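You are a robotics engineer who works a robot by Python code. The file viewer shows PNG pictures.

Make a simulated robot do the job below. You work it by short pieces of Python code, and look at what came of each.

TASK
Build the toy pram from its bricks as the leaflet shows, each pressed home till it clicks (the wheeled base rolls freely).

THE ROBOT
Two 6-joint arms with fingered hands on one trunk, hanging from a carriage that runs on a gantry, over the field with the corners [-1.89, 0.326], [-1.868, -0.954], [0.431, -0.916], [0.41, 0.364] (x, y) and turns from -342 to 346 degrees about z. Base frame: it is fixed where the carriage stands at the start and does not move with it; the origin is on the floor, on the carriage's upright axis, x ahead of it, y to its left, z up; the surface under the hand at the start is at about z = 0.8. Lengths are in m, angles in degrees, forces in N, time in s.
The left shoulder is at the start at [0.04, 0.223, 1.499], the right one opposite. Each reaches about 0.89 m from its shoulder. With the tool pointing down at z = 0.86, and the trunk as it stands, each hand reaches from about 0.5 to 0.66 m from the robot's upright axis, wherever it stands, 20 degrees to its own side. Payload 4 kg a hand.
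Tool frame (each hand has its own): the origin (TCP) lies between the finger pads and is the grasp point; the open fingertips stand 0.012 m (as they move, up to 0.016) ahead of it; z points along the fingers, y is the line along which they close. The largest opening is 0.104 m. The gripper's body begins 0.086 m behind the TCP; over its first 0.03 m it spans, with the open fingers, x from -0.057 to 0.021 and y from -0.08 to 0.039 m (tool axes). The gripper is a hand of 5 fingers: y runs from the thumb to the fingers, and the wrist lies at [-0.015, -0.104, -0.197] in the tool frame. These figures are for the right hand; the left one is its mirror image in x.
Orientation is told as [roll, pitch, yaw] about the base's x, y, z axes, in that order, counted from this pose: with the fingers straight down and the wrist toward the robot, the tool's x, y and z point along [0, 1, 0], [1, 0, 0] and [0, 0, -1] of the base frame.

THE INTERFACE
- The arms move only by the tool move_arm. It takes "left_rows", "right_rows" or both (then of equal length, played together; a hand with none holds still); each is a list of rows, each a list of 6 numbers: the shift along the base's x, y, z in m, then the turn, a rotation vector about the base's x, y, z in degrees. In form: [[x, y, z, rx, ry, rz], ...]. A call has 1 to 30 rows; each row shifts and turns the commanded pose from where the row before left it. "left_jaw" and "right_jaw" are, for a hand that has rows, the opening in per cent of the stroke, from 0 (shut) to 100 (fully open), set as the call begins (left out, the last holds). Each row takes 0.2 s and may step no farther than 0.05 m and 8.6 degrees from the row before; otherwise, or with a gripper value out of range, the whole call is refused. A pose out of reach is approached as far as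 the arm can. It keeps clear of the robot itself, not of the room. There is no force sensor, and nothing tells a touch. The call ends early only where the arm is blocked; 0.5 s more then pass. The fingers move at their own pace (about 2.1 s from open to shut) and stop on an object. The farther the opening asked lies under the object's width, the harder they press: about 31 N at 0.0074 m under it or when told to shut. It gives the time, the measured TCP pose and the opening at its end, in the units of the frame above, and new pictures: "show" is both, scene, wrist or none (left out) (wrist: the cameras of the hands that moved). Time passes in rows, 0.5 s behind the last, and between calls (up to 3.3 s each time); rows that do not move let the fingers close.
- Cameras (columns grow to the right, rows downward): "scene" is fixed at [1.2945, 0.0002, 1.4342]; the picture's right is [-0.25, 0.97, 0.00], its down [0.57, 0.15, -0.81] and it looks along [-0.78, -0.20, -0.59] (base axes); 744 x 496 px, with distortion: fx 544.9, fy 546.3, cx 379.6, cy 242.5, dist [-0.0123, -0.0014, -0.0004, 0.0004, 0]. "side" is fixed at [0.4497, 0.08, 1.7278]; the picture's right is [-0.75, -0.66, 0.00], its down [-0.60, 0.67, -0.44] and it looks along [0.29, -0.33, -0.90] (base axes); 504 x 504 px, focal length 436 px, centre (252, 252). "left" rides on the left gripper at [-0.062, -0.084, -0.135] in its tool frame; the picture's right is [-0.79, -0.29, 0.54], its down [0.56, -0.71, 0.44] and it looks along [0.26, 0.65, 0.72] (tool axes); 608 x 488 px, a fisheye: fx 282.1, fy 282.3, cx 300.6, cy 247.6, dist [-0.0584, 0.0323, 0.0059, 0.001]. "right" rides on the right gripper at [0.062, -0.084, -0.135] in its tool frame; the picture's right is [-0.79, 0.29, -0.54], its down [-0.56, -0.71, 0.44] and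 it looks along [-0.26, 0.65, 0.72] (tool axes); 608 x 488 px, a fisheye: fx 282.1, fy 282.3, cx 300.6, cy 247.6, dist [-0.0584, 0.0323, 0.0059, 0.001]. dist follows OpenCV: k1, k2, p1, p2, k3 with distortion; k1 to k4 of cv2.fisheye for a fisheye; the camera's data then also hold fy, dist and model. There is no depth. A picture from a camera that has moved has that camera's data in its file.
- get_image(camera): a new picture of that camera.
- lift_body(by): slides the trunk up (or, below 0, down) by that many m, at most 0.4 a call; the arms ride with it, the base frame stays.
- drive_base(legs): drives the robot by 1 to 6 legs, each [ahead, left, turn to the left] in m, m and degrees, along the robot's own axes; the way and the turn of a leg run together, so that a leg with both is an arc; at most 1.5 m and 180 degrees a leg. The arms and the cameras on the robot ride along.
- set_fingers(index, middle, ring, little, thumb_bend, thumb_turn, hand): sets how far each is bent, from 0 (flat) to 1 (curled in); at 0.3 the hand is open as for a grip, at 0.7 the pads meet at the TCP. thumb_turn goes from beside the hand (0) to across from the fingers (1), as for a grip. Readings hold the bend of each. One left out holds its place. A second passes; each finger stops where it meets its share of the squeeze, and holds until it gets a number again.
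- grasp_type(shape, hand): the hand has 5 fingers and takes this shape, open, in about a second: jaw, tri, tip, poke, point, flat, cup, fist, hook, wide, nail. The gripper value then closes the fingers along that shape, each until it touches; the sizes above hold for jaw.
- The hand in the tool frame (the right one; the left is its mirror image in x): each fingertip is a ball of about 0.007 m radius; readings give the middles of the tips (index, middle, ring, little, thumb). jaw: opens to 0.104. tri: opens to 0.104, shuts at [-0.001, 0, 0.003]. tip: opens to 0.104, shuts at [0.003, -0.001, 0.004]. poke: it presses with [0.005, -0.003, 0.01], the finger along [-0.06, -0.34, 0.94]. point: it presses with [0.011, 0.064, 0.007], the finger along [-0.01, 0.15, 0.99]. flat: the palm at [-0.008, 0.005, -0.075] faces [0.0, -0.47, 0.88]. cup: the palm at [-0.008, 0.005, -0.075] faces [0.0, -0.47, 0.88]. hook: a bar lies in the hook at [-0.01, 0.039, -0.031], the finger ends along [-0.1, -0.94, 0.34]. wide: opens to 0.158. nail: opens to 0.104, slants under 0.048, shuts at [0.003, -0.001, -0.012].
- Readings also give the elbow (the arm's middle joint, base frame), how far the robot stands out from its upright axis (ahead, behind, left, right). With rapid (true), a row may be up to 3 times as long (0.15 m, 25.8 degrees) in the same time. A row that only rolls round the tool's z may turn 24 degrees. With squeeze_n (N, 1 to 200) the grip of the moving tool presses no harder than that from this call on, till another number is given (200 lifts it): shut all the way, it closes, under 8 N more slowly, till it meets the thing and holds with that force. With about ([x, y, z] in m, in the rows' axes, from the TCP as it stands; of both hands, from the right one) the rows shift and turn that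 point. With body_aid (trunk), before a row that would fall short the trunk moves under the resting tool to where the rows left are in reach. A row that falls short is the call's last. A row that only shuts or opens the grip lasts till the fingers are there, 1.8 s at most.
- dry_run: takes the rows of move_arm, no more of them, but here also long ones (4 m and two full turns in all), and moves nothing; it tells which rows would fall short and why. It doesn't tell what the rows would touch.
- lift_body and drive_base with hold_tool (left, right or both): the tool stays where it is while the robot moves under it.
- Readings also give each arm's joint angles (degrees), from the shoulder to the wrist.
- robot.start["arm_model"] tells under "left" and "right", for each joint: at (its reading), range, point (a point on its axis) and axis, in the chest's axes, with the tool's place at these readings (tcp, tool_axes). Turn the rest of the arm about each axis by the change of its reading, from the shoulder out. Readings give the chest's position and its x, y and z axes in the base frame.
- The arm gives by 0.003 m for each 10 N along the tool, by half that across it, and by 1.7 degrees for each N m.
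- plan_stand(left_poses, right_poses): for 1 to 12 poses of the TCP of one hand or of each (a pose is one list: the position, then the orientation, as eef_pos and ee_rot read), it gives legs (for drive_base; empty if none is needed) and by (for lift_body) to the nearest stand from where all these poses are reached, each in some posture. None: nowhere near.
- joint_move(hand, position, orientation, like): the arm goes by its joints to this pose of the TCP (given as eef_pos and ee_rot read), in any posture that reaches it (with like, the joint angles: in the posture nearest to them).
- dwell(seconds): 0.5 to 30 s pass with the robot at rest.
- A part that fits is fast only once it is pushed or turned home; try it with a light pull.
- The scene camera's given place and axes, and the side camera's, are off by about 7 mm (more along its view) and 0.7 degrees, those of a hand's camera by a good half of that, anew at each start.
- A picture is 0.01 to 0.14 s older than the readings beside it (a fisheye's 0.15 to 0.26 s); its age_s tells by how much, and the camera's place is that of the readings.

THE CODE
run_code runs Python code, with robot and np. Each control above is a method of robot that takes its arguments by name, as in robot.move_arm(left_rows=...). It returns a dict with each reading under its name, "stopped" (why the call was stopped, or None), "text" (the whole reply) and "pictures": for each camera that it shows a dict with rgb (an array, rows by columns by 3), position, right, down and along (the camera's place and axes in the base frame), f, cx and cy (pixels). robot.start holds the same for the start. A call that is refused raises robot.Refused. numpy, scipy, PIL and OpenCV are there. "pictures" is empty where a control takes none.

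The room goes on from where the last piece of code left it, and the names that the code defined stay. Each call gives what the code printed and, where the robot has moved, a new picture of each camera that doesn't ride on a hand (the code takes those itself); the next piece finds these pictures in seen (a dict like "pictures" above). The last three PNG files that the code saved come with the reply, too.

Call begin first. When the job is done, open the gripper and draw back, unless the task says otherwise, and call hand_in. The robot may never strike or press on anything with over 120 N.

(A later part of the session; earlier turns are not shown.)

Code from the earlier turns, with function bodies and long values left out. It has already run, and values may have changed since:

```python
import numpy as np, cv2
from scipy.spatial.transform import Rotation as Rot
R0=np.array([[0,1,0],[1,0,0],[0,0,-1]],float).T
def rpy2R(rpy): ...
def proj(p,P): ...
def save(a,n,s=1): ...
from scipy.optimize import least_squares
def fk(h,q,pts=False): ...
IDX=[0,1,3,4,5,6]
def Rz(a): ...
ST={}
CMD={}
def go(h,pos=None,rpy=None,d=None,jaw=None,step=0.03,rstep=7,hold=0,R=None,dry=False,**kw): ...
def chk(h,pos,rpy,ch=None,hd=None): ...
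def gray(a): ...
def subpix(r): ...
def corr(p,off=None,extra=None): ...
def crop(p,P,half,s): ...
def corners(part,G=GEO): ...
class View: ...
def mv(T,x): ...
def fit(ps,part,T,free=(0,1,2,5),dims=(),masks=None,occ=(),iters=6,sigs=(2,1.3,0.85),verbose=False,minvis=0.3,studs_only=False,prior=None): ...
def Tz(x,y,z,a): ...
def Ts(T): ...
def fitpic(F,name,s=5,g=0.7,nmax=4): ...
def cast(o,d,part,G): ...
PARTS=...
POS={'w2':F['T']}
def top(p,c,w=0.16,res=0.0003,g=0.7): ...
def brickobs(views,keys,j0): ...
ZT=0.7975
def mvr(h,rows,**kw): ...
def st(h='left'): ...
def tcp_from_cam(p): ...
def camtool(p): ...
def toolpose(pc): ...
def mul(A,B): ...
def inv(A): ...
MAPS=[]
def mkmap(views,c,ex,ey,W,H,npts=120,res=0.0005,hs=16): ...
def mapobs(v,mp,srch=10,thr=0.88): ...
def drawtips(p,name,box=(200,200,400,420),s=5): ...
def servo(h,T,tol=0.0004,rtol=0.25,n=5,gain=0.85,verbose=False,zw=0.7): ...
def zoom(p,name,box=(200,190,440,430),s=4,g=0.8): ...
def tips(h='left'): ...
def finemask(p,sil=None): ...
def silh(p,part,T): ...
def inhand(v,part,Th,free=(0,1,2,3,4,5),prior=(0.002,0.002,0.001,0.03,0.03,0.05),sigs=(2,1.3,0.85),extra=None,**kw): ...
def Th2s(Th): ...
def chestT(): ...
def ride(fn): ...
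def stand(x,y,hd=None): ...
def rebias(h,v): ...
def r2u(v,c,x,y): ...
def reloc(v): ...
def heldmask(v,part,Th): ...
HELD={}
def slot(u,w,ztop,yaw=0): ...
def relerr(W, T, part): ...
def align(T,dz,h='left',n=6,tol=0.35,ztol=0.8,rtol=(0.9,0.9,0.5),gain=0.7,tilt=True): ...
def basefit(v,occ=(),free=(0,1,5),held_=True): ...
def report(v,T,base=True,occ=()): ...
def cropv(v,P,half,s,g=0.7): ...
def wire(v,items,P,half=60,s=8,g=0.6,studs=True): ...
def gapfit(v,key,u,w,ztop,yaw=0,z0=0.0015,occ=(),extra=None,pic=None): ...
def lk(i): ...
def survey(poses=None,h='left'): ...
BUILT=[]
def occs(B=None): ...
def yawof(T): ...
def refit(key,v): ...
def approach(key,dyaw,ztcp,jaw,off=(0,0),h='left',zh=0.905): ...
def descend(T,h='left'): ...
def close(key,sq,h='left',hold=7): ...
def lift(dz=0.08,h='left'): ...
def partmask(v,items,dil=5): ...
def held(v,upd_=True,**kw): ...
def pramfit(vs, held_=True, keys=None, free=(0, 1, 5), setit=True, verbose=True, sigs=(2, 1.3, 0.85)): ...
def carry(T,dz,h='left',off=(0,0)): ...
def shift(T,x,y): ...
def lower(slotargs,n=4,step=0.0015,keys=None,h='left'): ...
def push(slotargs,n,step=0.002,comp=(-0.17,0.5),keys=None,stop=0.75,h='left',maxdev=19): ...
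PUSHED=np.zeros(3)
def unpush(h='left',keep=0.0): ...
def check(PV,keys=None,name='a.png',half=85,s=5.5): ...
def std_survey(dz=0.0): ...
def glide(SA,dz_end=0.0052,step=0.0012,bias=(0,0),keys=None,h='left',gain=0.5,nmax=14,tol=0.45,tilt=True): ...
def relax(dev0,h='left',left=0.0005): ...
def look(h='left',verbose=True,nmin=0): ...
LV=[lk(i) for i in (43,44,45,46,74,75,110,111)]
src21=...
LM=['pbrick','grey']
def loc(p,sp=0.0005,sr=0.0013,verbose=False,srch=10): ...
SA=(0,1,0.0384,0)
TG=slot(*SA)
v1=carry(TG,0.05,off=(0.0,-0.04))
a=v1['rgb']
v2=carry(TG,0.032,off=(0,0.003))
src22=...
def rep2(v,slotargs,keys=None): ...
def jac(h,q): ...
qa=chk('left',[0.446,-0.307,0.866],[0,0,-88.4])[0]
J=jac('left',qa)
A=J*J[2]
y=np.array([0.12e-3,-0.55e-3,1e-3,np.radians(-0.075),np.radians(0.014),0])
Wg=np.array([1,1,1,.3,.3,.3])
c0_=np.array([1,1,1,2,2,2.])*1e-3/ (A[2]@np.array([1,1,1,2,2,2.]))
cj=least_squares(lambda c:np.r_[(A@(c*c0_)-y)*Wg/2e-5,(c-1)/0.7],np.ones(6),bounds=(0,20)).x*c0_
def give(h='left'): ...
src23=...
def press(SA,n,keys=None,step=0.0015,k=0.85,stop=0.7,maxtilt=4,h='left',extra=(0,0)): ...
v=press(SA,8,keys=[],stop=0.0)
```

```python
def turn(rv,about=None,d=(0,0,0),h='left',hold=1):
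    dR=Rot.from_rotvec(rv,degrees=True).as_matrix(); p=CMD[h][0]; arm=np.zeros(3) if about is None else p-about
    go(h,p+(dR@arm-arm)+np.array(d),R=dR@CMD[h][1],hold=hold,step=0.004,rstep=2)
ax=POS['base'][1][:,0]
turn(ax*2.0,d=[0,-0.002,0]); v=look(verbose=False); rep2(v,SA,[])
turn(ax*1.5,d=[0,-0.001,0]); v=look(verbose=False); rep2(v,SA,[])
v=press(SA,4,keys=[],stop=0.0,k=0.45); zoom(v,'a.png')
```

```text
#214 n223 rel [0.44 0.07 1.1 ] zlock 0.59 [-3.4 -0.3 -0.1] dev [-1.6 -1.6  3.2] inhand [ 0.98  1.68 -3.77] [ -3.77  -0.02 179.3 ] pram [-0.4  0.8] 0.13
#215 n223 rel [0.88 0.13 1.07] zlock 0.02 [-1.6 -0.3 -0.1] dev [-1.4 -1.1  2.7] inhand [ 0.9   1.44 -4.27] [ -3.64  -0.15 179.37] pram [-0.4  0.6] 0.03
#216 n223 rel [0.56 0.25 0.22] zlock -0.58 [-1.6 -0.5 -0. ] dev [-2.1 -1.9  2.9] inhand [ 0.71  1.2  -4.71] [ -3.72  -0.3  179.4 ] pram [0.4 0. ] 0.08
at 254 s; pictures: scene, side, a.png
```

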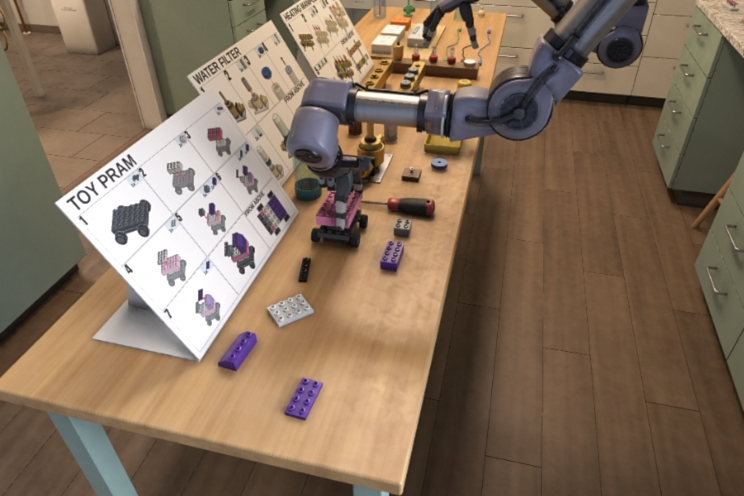

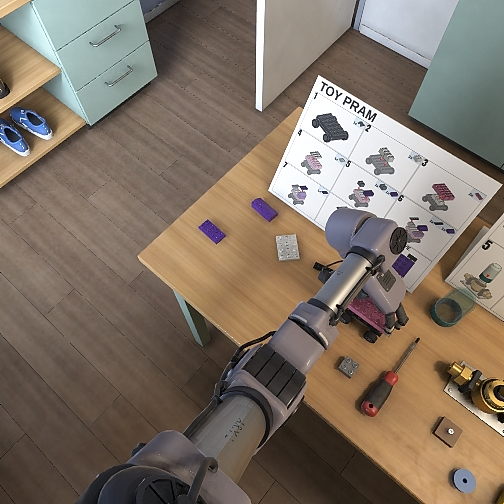

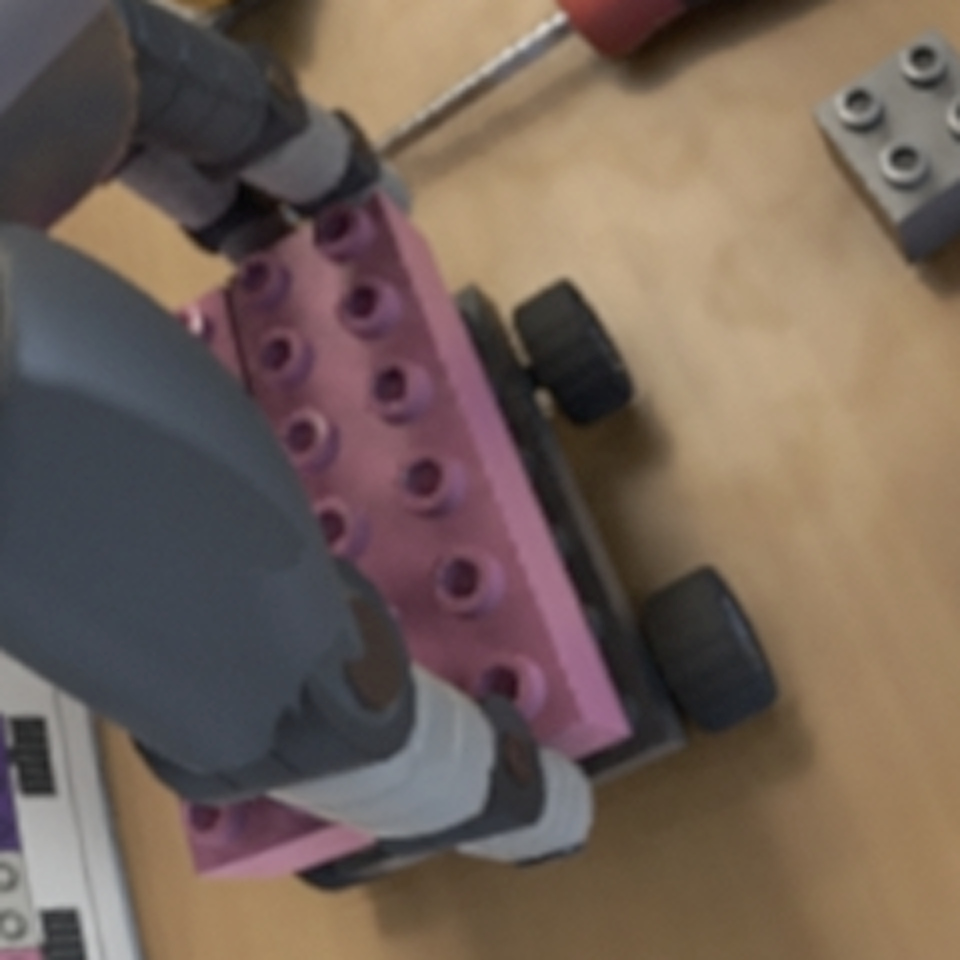

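```python
turn(ax*1.5,d=[0,-0.0005,0]); v=look(verbose=False); rep2(v,SA,[])
v=press(SA,4,keys=[],stop=-9,k=0.55); a=zoom(v,None)
v=relax([-2,0.3,0.0]); rep2(v,SA,[])
go('left',jaw=100,hold=4); tips(); v=look(); save(np.hstack([a,zoom(v,None)]),'b.png')
go('left',d=[0,0,0.025],step=0.004); go('left',d=[0,0,0.025])
BUILT.append(('pink2',)+SA)
go('left',[0.52,-0.30,0.92],[0,0,-130],jaw=50)
PV=std_survey(0.019); check(PV)
```

```text
#217 n222 rel [ 0.49  0.21 -0.31] zlock -1.02 [ 0.2 -0.2 -0.1] dev [-1.8 -1.7  2.8] inhand [ 0.9   1.47 -4.28] [ -3.09  -0.02 179.4 ] pram [0.6 0.1] -0.02
#218 n222 rel [ 0.75  0.1  -0.45] zlock -1.36 [-0.  -0.2 -0. ] dev [-1.5 -2.6  4.2] inhand [ 0.87  1.5  -4.3 ] [ -3.34  -0.06 179.44] pram [-0.7  0.6] -0.49
#219 n222 rel [ 0.11  0.27 -0.19] zlock -0.52 [ 0.2 -0.3 -0.1] dev [-2.4 -3.5  5.3] inhand [ 0.75  1.36 -4.9 ] [ -3.02  -0.15 179.4 ] pram [-0.   0.1] 0.07
#220 n222 rel [ 0.08  0.28 -0.12] zlock -0.43 [ 0.2 -0.4 -0. ] dev [-2.5 -4.2  6.7] inhand [ 0.89  1.42 -5.11] [ -2.93  -0.25 179.38] pram [-0.1  0.3] 0.09
#221 n222 rel [-0.47  0.17 -0.83] zlock -0.44 [ 0.2 -0.1 -0.1] dev [-2.4 -4.9  7.8] inhand [ 1.14  1.99 -4.78] [ -3.01   0.11 179.24] pram [-0.2 -0.2] 0.33
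#223 n=222 tool [ 459.2 -290.2  863.8] [  -3.55    0.3  -176.91] dev [-2.3 -0.1  1.4] [-0.46  0.08  0.25] w 0.0916
#223 n222 rel [-0.55  0.09  0.02] zlock 0.57 [ 0.2 -0.  -0.2] dev [-2.3 -0.1  1.4] inhand [ 0.89  1.71 -4.74] [ -3.3    0.25 179.22] pram [-0.7 -0.4] 0.3
left tips [[-11.2, 57.1, 2.8], [10.2, 59.2, 4.5], [-0.1, -59.7, 2.1]] w 0.1006 bend [0.31, 0.3, 0.95, 0.96, 0.3, 0.98]
#224 n=222 tool [ 459.1 -290.2  861.1] [  -3.59    0.42 -176.94] dev [-2.4 -0.  -1.2] [-0.41 -0.03  0.23] w 0.1006
pram [ 458.15 -307.57  830.  ] [0.   0.   2.37]
   base off [0.36 0.16 0.46] [ 0.32 -0.92  0.14] sd [0.34 0.29 0.8 ] 3
   w2 off [0. 0. 0.] [0. 0. 0.] sd [3. 3. 3.] 0
   w1 off [0. 0. 0.] [0. 0. 0.] sd [3. 3. 3.] 0
   pink1 off [-0.04 -0.25 -0.01] [ 0.31  0.13 -0.06] sd [0.03 0.05 0.07] 4
   pink2 off [-0.    0.22 -0.04] [-0.98  0.25 -0.08] sd [0.03 0.04 0.07] 4
at 273 s; pictures: scene, side, b.png, a.png
```

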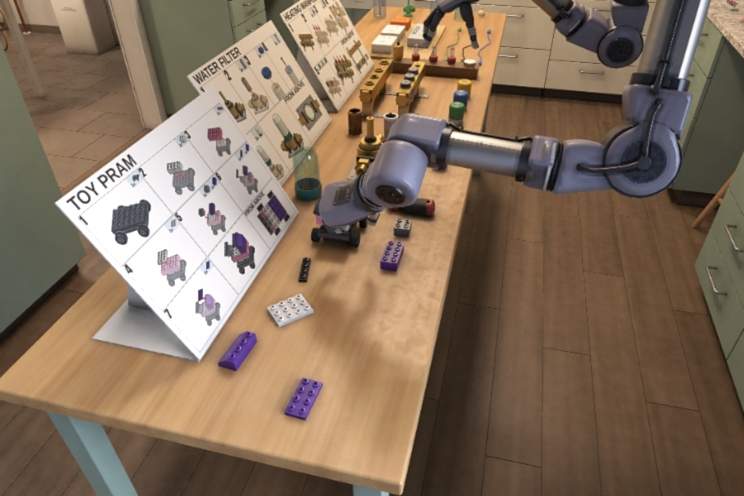

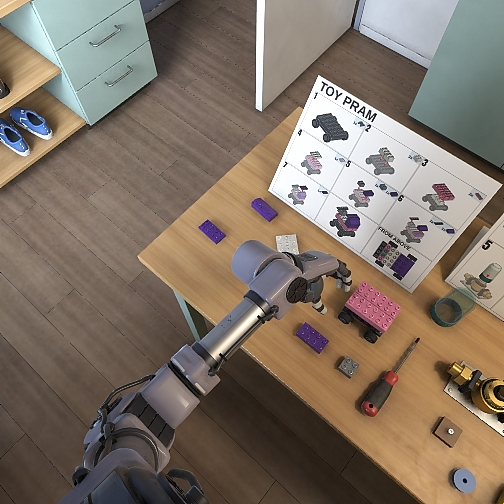

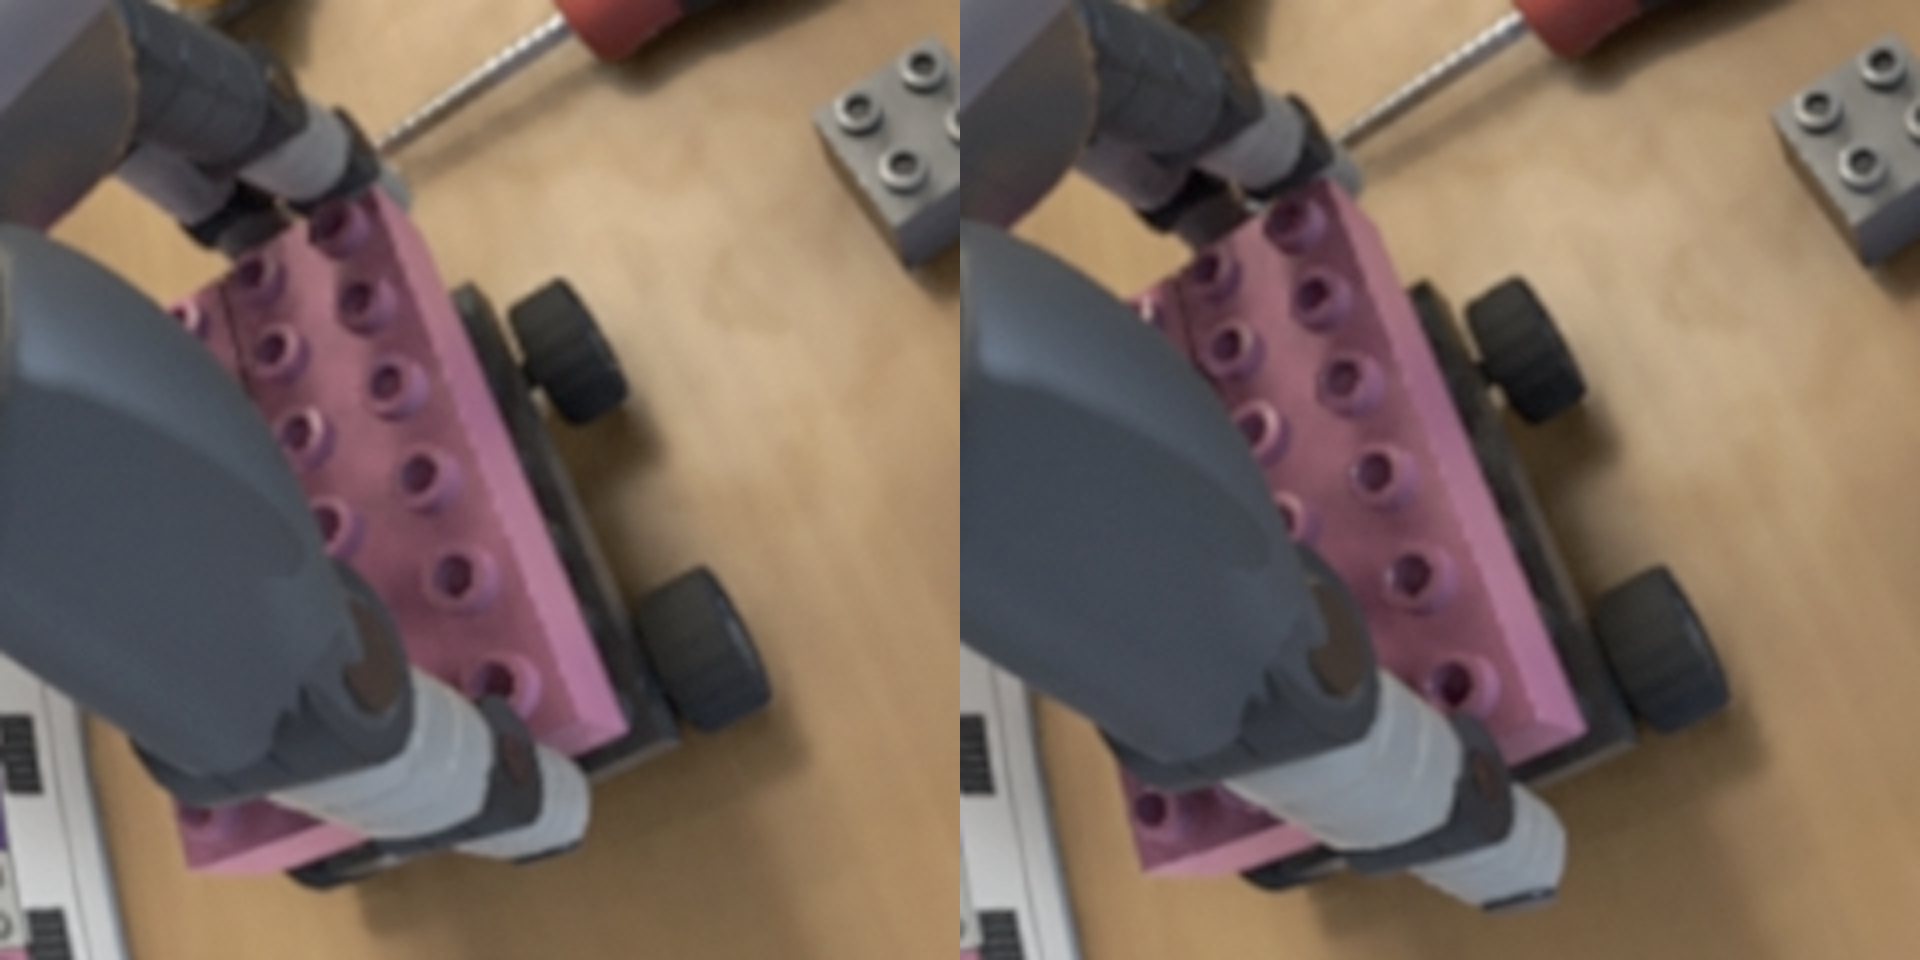

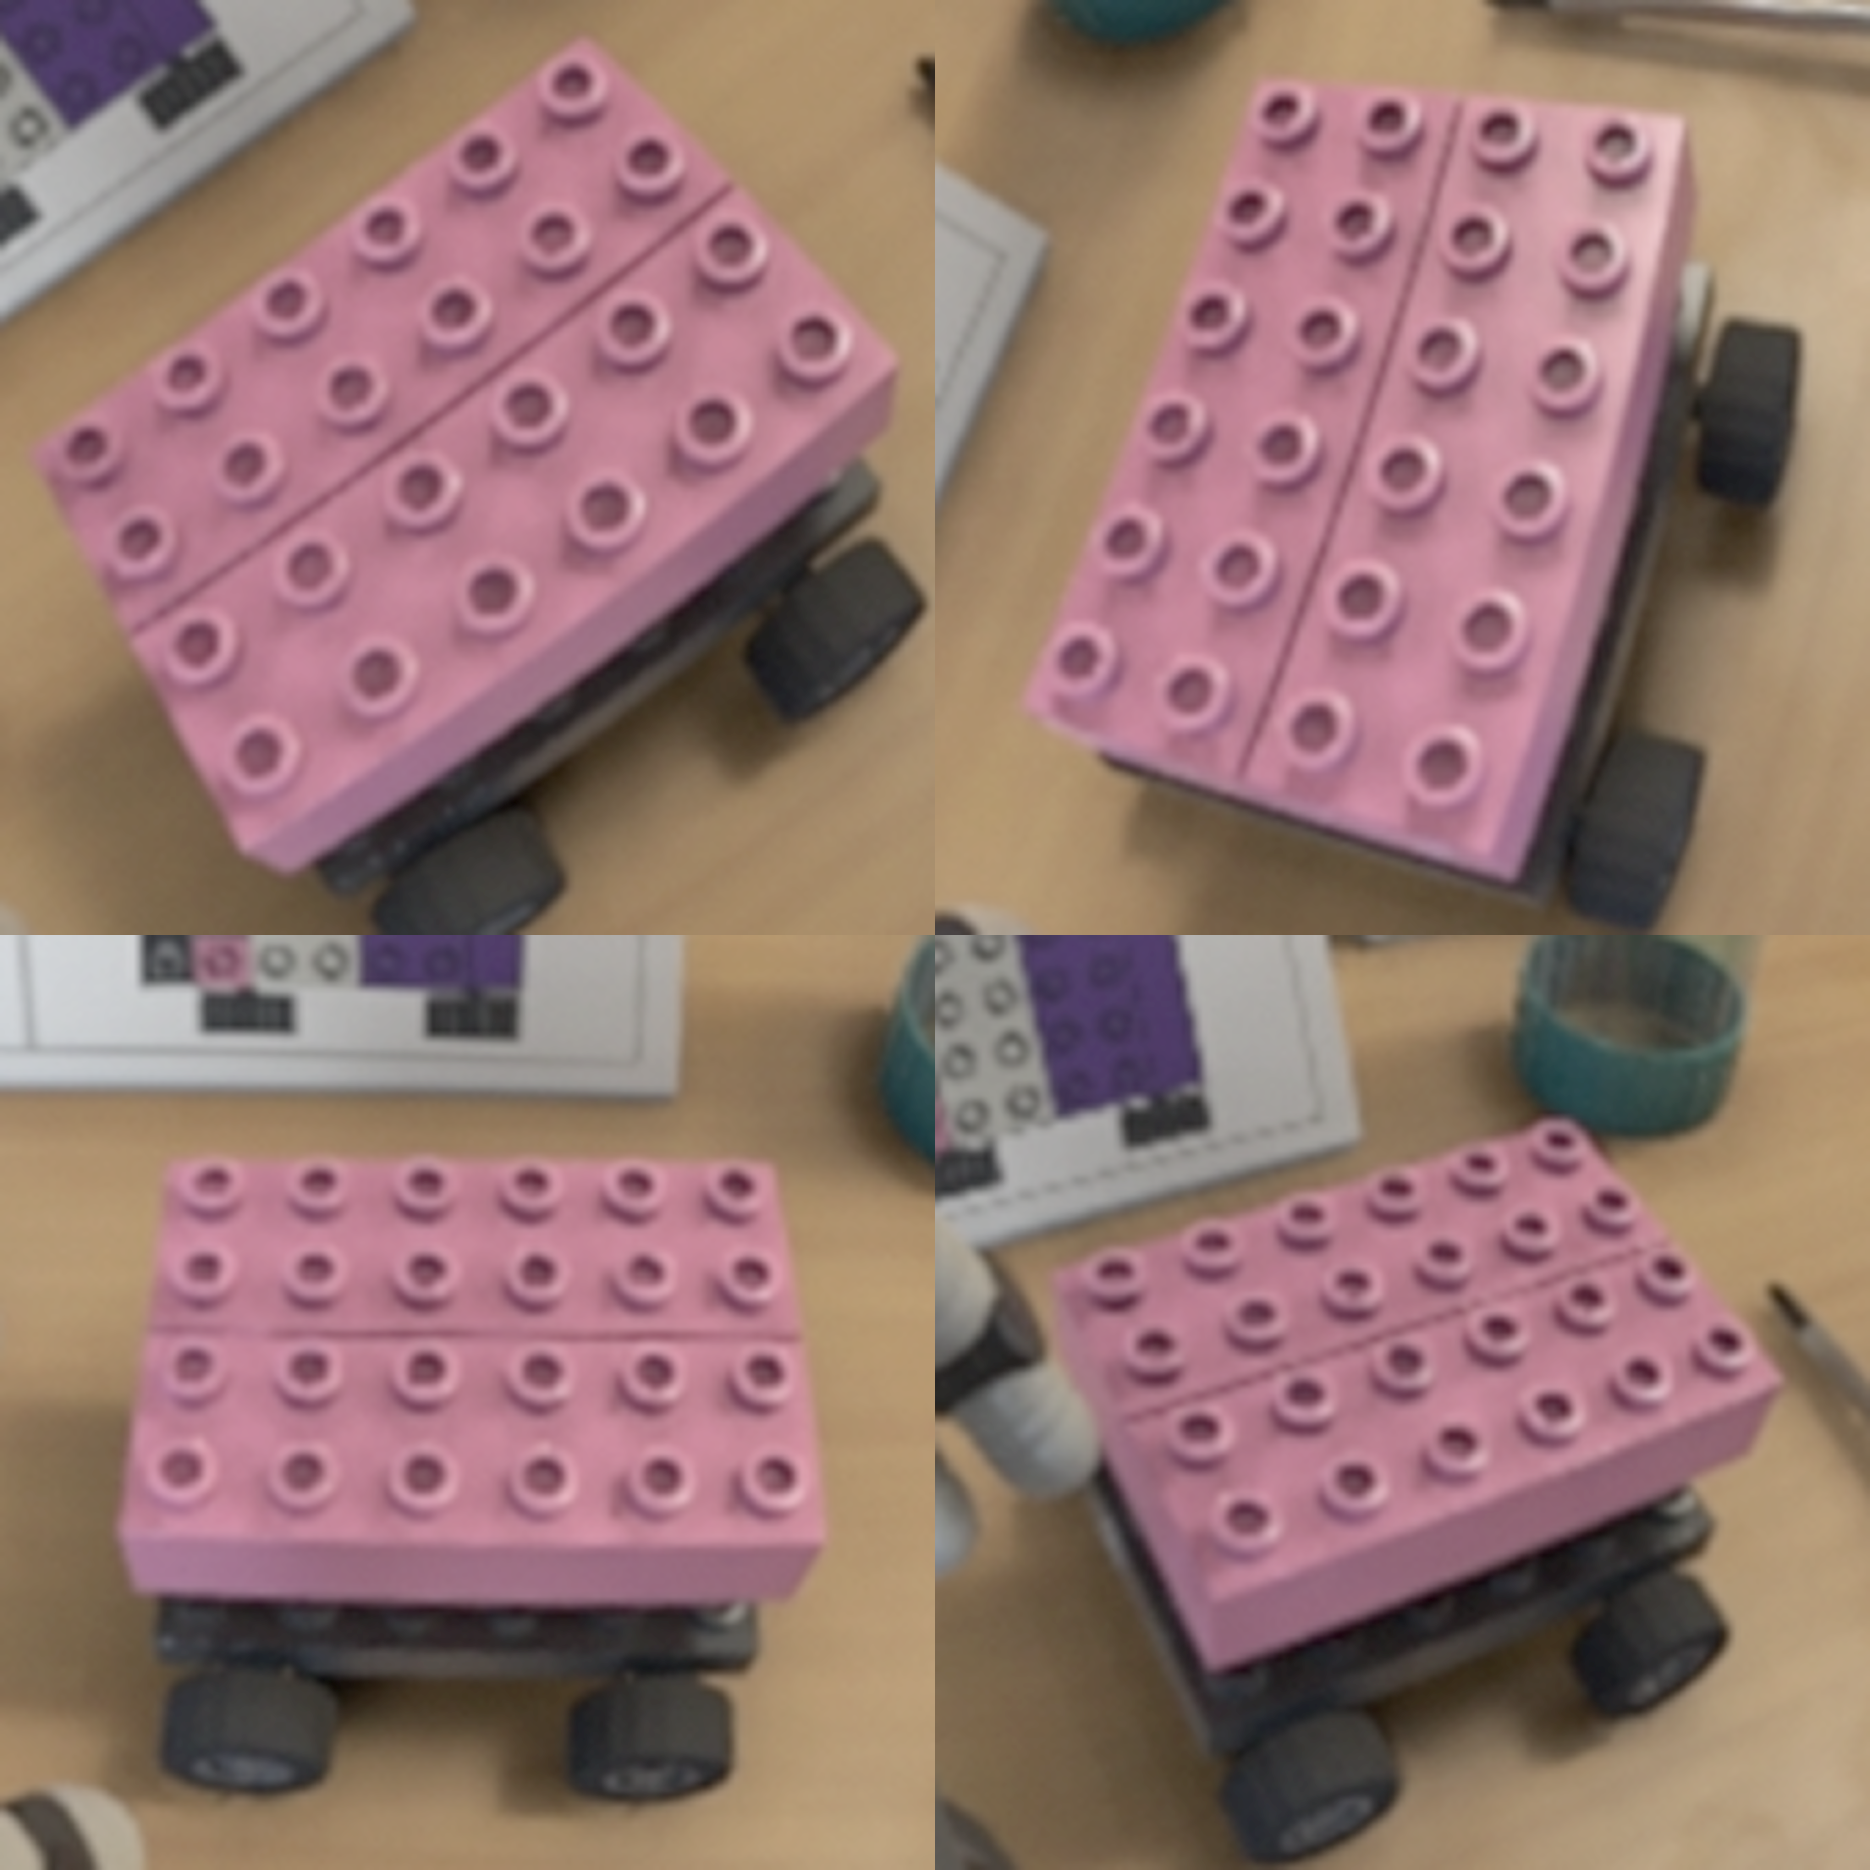

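```python
src24 = r'''
def toppress(u,w,ztop,dev=12,yaw=-90,jaw=0,h='left',k=(1,0.85),verbose=True,watch=None,step=0.003):
    c=slot(u,w,ztop)[0]; R=rpy2R([0,0,yawof(POS['base'])+yaw]); off=R@np.array([0.001,0,0]); c=c-off
    z=c[2]+0.0044+0.014
    if np.linalg.norm(CMD[h][0][:2]-c[:2])>0.004 and CMD[h][0][2]<z+0.006: go(h,[CMD[h][0][0],CMD[h][0][1],z+0.012])
    go(h,[c[0],c[1],z+0.012],R=R,jaw=jaw,squeeze_n=10,hold=3); v=look(h,verbose=False); rebias(h,v)
    go(h,[c[0],c[1],z+0.003],R=R,hold=1,step=0.006); v=servo(h,(np.array([c[0],c[1],z+0.003]),R),n=1,tol=0.0008,rtol=0.7)
    d0=v['dev'].copy(); go(h,d=[0,0,-0.003],hold=0); g=give(h)[0]; g=np.array([g[0]*k[0],g[1]*k[1],1]); tot=np.zeros(3); log=[]
    for i in range(12):
        e=(v['dev']-d0); dd=-step*(g if e[2]>0.8 else np.array([0,0,1.])); go(h,d=dd,hold=1); tot+=dd; v=look(h,verbose=False); e=v['dev']-d0; log.append(v)
        if verbose: print(f"  #{v['id']} tool-c",((v['tool'][0]-[c[0],c[1],z])*1e3).round(1),'give',e.round(1),watch(v) if watch else '')
        if e[2]>dev: break
    go(h,d=-tot,step=0.004); go(h,d=[0,0,0.012],step=0.006)
    return log
'''
open('lib24.py','w').write(src24); exec(src24)
go('left',[0.53,-0.28,0.92],[0,0,-88],jaw=0,squeeze_n=10)
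L=toppress(0,0,0.0384,dev=11,jaw=4); zoom(L[-1],'b.png')
go('left',d=[0,0,0.01]); PV=std_survey(0.019); check(PV,keys=['pink1','pink2'])
```

```text
servo 1 left over [-0.24  0.01 -0.38] [ 0.01 -0.11  0.12] dev [-0.4 -0.2  1.4] n 68
  #232 tool-c [ 2.1 -1.2 -0. ] give [ 1.9 -1.2  2.6] 
  #233 tool-c [ 2.4 -1.4 -0.3] give [ 2.4 -3.1  5.3] 
  #234 tool-c [ 1.3 -1.5 -0.3] give [ 1.6 -4.8  8.3] 
  #235 tool-c [ 1.5 -1.1 -0.4] give [ 2.1 -6.1 11.2] 
pram [ 459.8  -307.45  830.  ] [0.   0.   2.33]
   pink1 off [ 0.07 -0.11  0.14] [-0.06  0.1  -0.04] sd [0.04 0.06 0.07] 4
   pink2 off [0.12 0.21 0.02] [-0.92  0.17  0.01] sd [0.03 0.04 0.07] 4
at 292 s; pictures: scene, side, b.png, a.png
```

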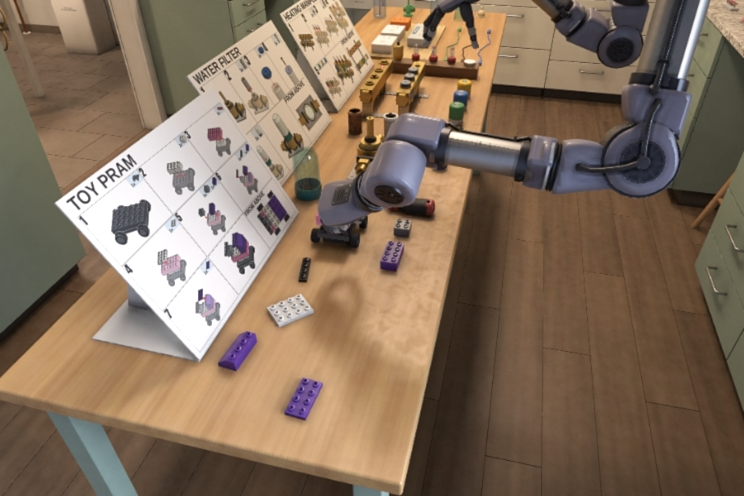

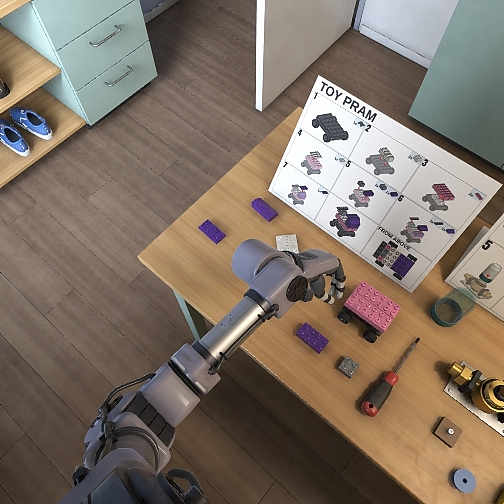

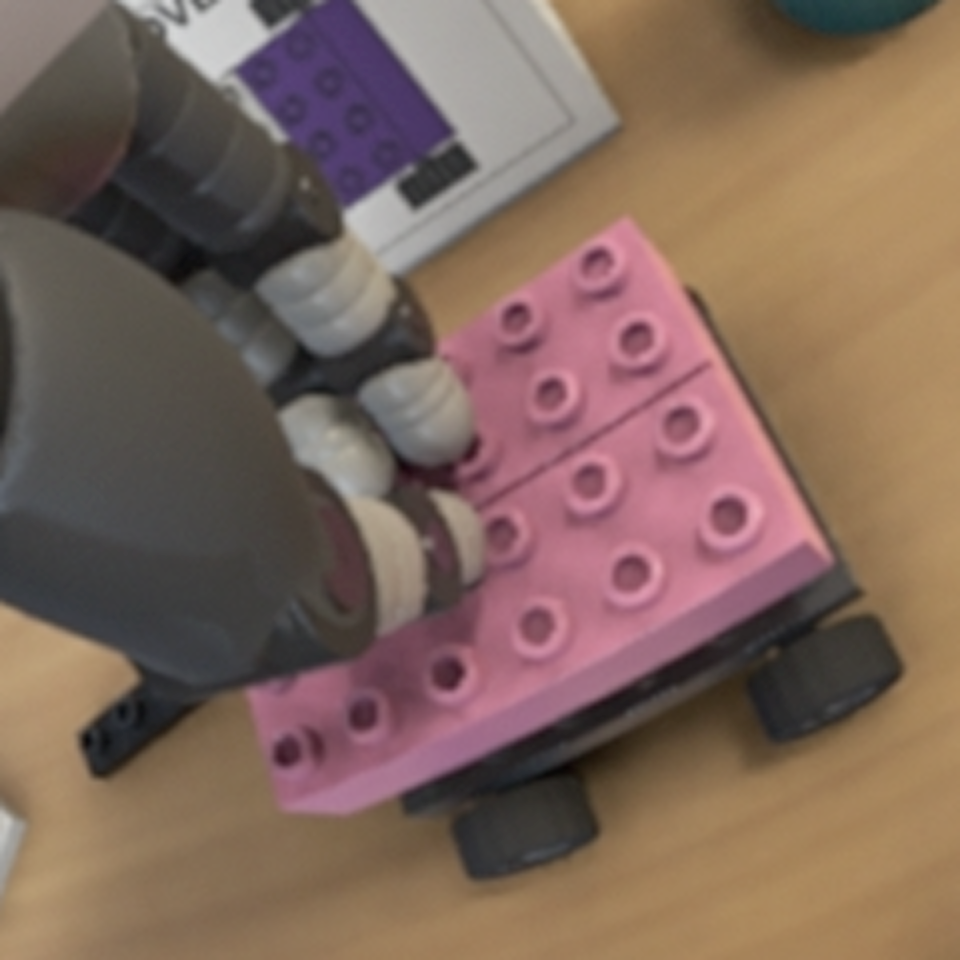

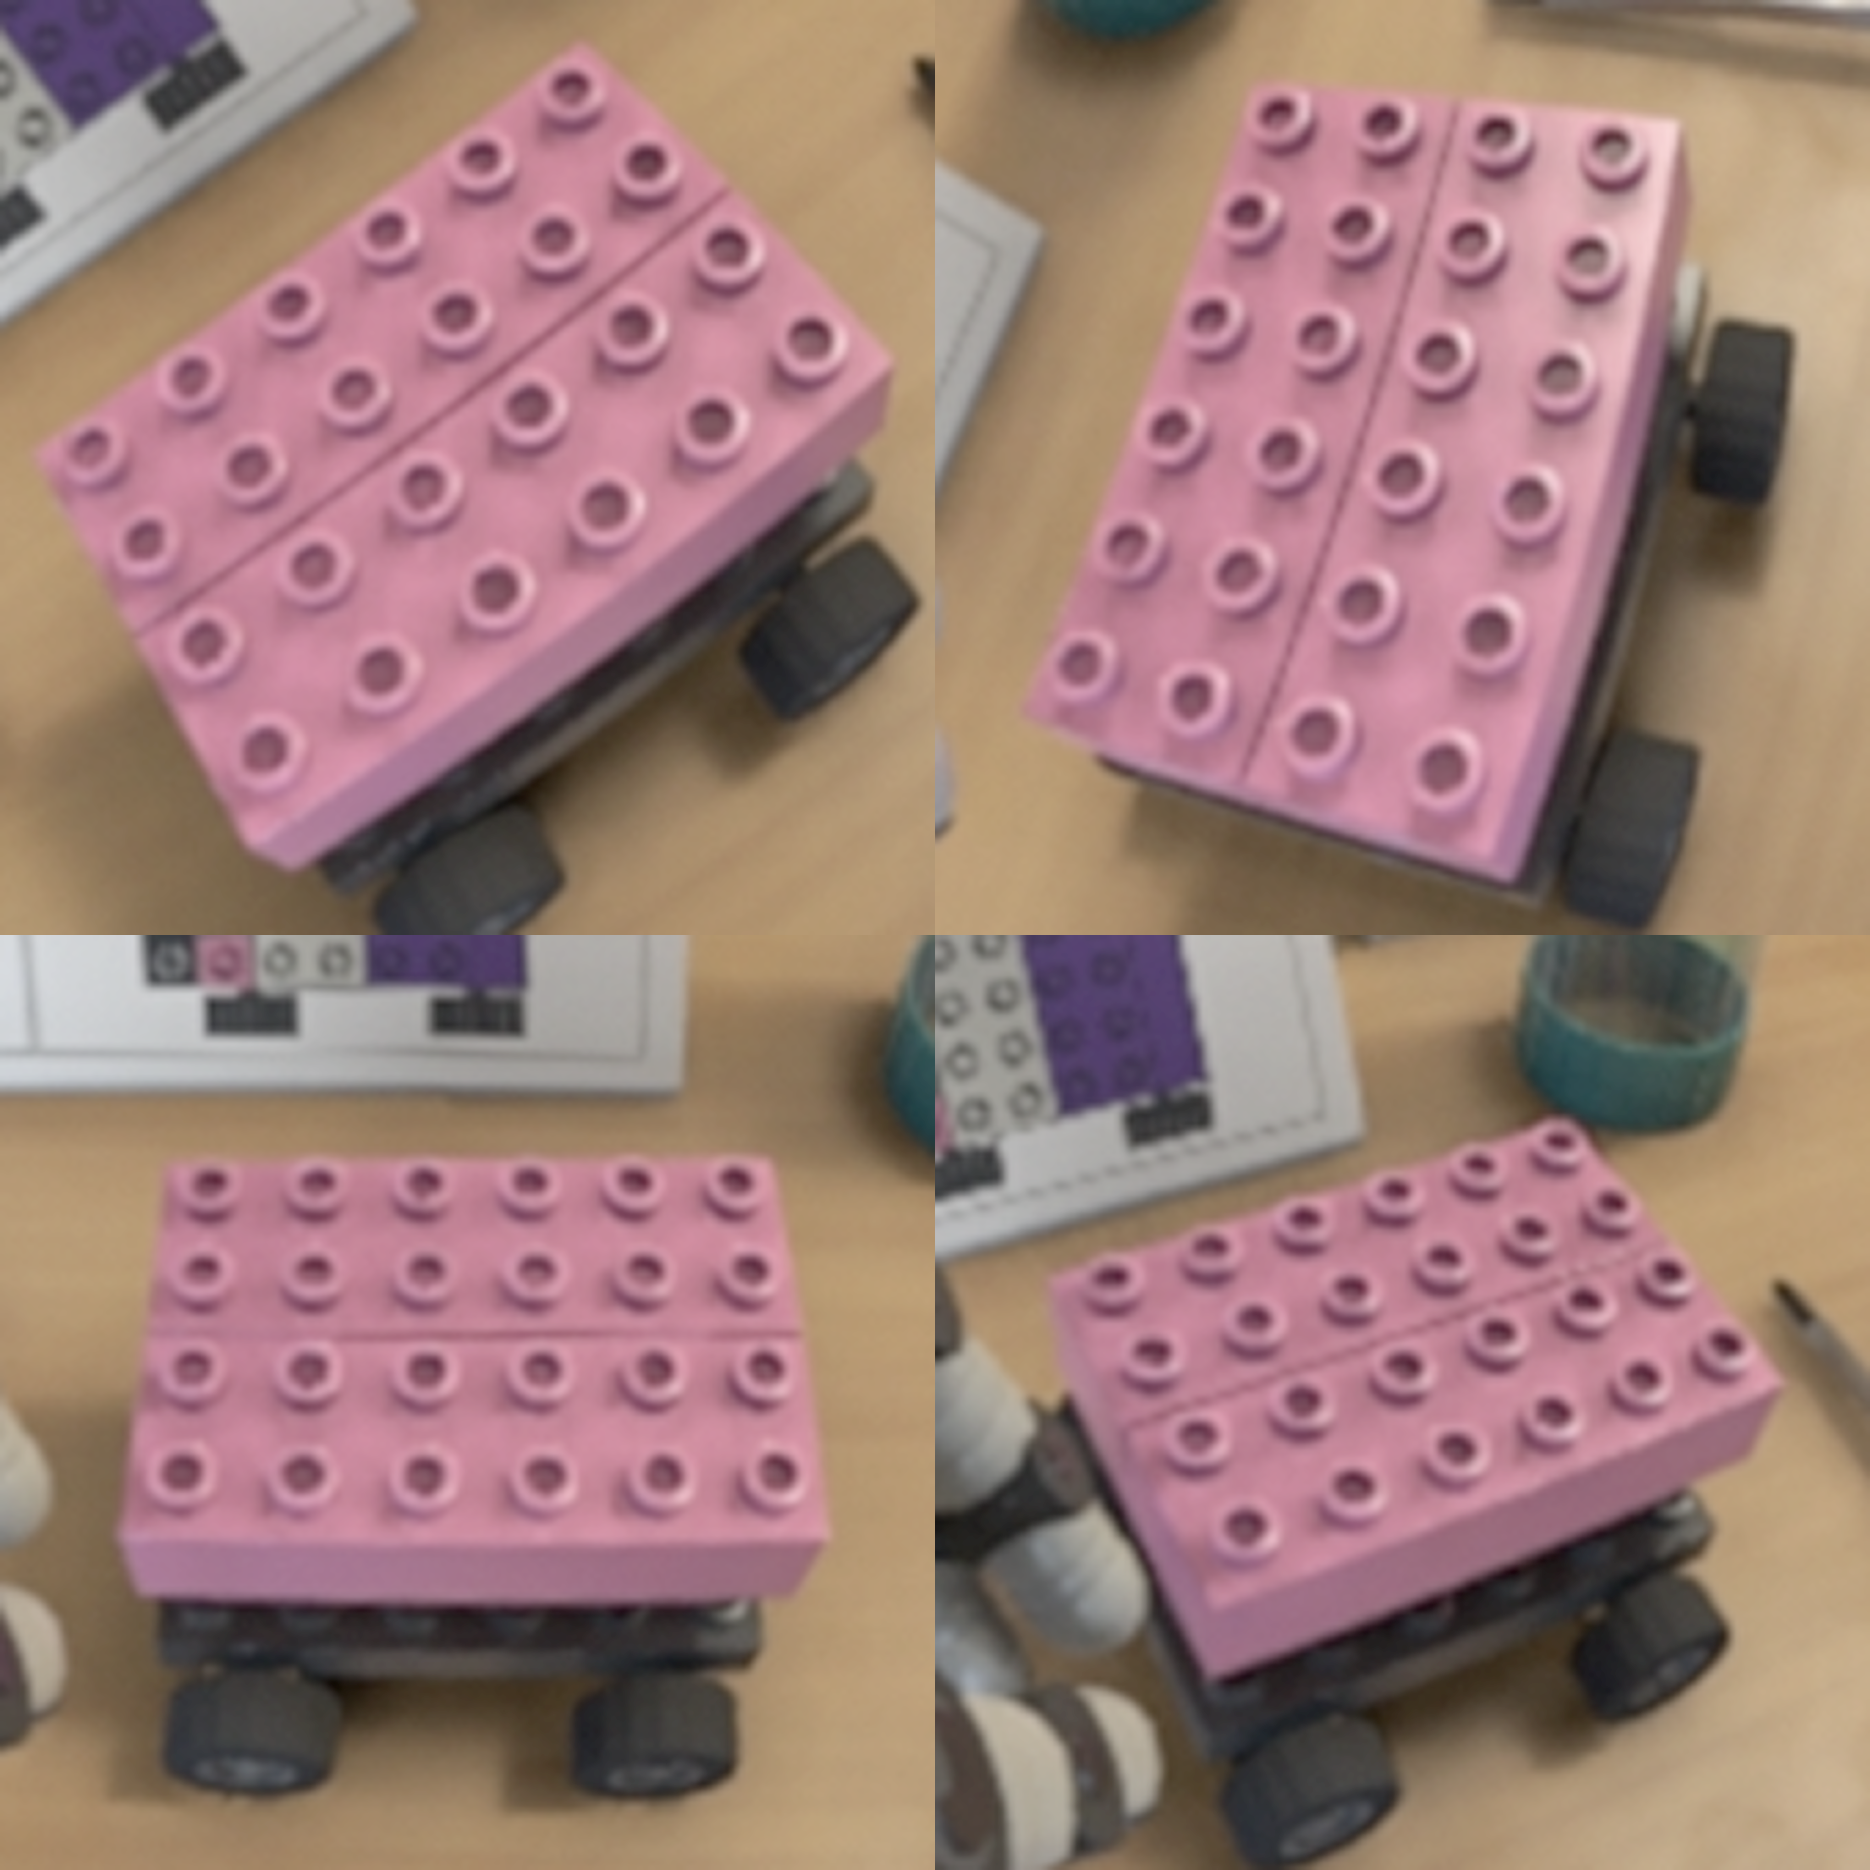

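```python
go('left',[0.60,-0.27,0.92],[0,0,-70],jaw=80,squeeze_n=200)
POS['wplate']=(np.array([*POS['wplate'][0][:2],ZT+0.0064]),POS['wplate'][1])
print(chk('left',[0.694,-0.319,0.81],[0,0,-42.5]))
T=approach('wplate',0,0.8135,76,off=(0.0,0.0)); tips()
v=look(); go('left',d=T[0]-v['tool'][0]+[0,0,0.003],step=0.005,hold=1); v=servo('left',(T[0]+[0,0,0.003],T[1]),tol=0.0007,rtol=0.6,n=2); d0=v['dev'].copy()
for i in range(7):
    go('left',d=[0,0,-0.0012],hold=1); v=look()
    if v['dev'][2]-d0[2]>2.2: break
tips(); zoom(v,'a.png')
```

```text
(array([ 18.,  12.,   0.,  52., -21., -45.,  59.]), np.float64(0.0), 35, array([ 0.172,  0.294, -0.311]))
#240 n=50 tool [ 695.3 -320.2  905.6] [  0.42  -0.02 -42.53] dev [ 1.2 -0.6  0.6] [ 0.29 -0.3   0.  ] w 0.0797
#241 n=32 tool [ 693.5 -319.4  850.2] [ -0.25  -0.09 -42.53] dev [-0.7  0.2  1.7] [-0.24  0.1   0.  ] w 0.0797
refit wplate [ 694.29 -319.84  803.9 ] [  0.     0.   -42.35] shift [ 0.11 -0.24  0.  ]
servo 2 left over [-0.29  0.07  0.02] [ 0.09 -0.09 -0.12] dev [-0.4  0.3 -0.2] n 30
left tips [[-10.4, 46.3, 3.2], [9.8, 46.2, 3.8], [0.1, -48.2, 3.8]] w 0.0797 bend [0.4, 0.4, 0.95, 0.96, 0.38, 0.99]
#245 n=30 tool [ 694.6 -319.9  833.4] [ -0.15  -0.   -42.25] dev [-0.4  0.2 -0.2] [-0.39  0.26  0.06] w 0.0797
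servo 2 left over [ 0.61 -1.09  0.23] [0.01 0.18 0.15] dev [-1.1 -0.9 -0.2] n 30
#249 n=28 tool [ 693.9 -318.9  816.6] [  0.13  -0.16 -42.43] dev [-0.8 -1.   1.3] [-0.47  0.11  0.1 ] w 0.0797
#250 n=28 tool [ 694.1 -318.8  814.8] [  0.11  -0.16 -42.46] dev [-0.7 -0.9  0.7] [-0.48  0.13  0.06] w 0.0797
#251 n=28 tool [ 694.1 -318.8  813.8] [  0.16  -0.13 -42.44] dev [-0.7 -0.9  0.9] [-0.43  0.12  0.08] w 0.0797
#252 n=26 tool [ 694.  -319.   812.2] [  0.11  -0.19 -42.46] dev [-0.7 -1.1  0.5] [-0.5   0.1   0.06] w 0.0797
#253 n=26 tool [ 694.  -319.1  811.5] [  0.15  -0.22 -42.44] dev [-0.7 -1.2  1. ] [-0.49  0.05  0.08] w 0.0796
#254 n=26 tool [ 694.5 -319.6  811.6] [  0.19  -0.47 -42.41] dev [-0.3 -1.7  2.3] [-0.63 -0.16  0.11] w 0.0796
left tips [[-10.4, 46.3, 3.2], [9.9, 46.8, 4.3], [0.1, -48.2, 3.8]] w 0.0796 bend [0.4, 0.4, 0.95, 0.96, 0.38, 0.99]
at 305 s; pictures: scene, side, a.png
```

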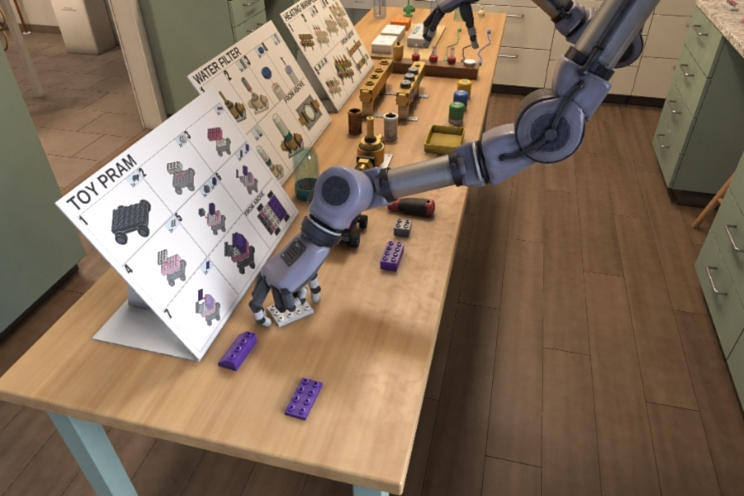

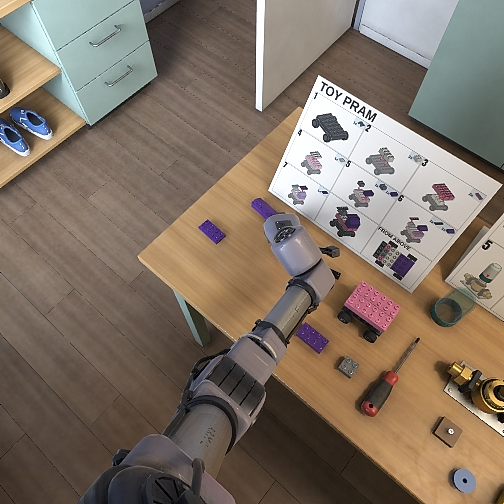

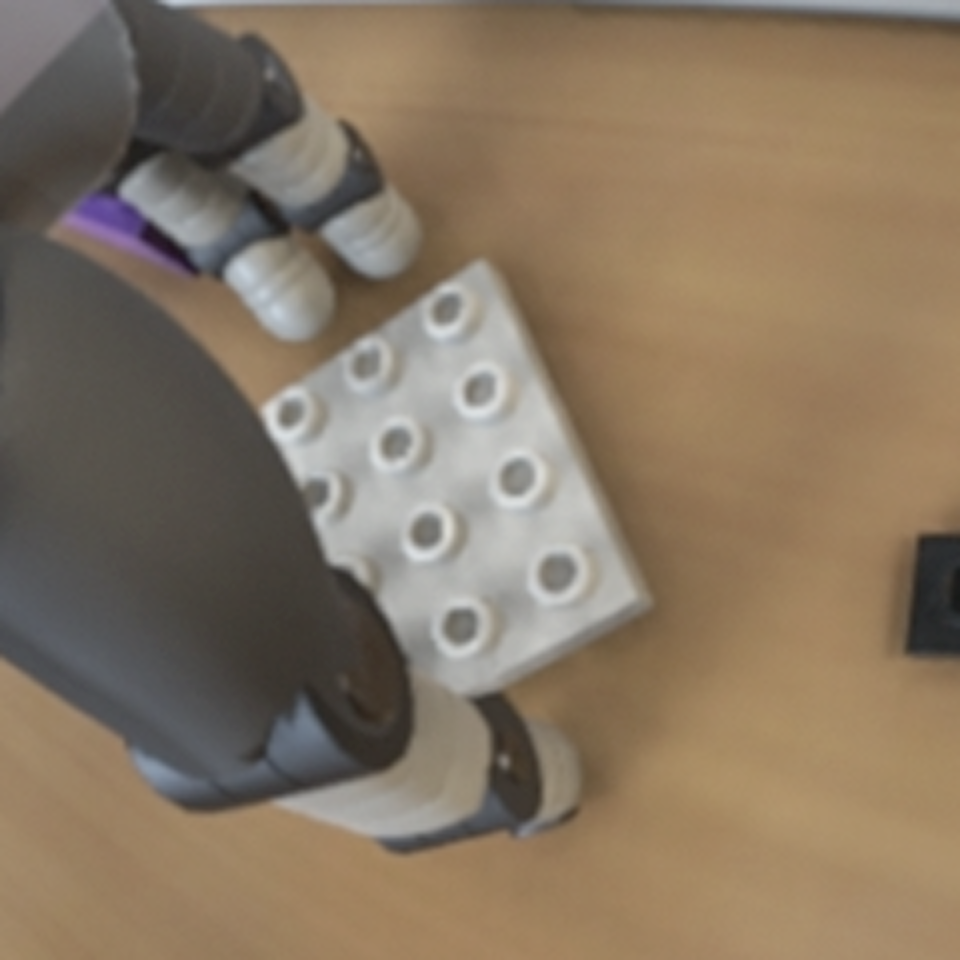

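```python
def touchdown(thr=1.3,step=0.0007,n=10,h='left'):
    v=look(h,verbose=False); zs=[]; d0=None
    for i in range(n):
        go(h,d=[0,0,-step],hold=1); v=look(h,verbose=False); zs.append((round(v['tool'][0][2]*1e3,2),round(v['dev'][2],1)))
        if len(zs)>=4 and zs[-4][0]-zs[-1][0]<0.45: break
    print('touch',zs,'tilt',Rot.from_matrix(T[1].T@v['tool'][1]).as_rotvec(degrees=True).round(2)); return v
xa=T[1][:,0]; print(xa, T[1][:,1])
for ang in (1.5,1.5):
    go('left',d=[0,0,0.003],hold=0); turn(xa*ang); print('finger side dz',(CMD['left'][1]@[0,0.045,0])[2]); v=touchdown()
```

```text
[0.67371112 0.73899481 0.        ] [ 0.73899481 -0.67371112  0.        ]
finger side dz -0.001235505861160359
touch [(np.float64(812.65), np.float64(1.1)), (np.float64(812.68), np.float64(1.8)), (np.float64(812.33), np.float64(2.1)), (np.float64(812.56), np.float64(3.1))] tilt [0.81 0.22 0.01]
finger side dz -0.002412595893515688
touch [(np.float64(814.1), np.float64(2.3)), (np.float64(813.7), np.float64(2.6)), (np.float64(813.61), np.float64(3.2)), (np.float64(813.68), np.float64(4.0))] tilt [2.17 0.22 0.05]
at 313 s; pictures: scene, side
```

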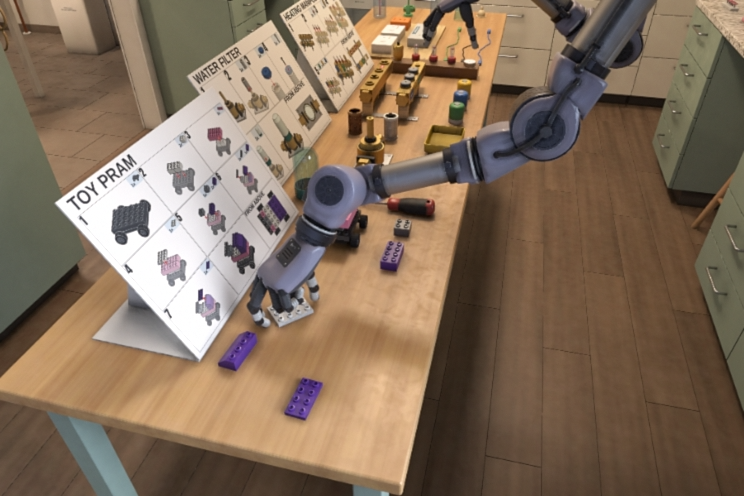

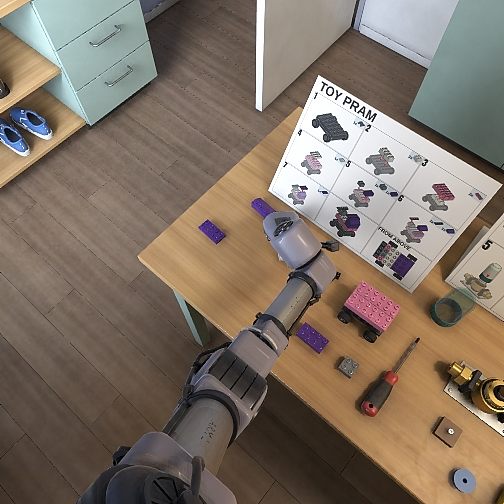

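```python
go('left',d=[0,0,0.0035],hold=0); turn(xa*-4.0); v=touchdown(n=12)
go('left',d=[0,0,0.0035],hold=0); turn(xa*-1.5); v=touchdown(n=12)
```

```text
touch [(np.float64(813.31), np.float64(0.8)), (np.float64(811.6), np.float64(-0.2)), (np.float64(811.8), np.float64(0.7)), (np.float64(811.47), np.float64(1.1)), (np.float64(810.81), np.float64(1.1)), (np.float64(811.18), np.float64(2.2)), (np.float64(811.11), np.float64(2.8))] tilt [-0.95  0.06 -0.03]
touch [(np.float64(812.37), np.float64(1.3)), (np.float64(812.11), np.float64(1.7)), (np.float64(812.1), np.float64(2.4)), (np.float64(811.99), np.float64(3.0))] tilt [-1.93  0.33  0.08]
at 323 s; pictures: scene, side
```

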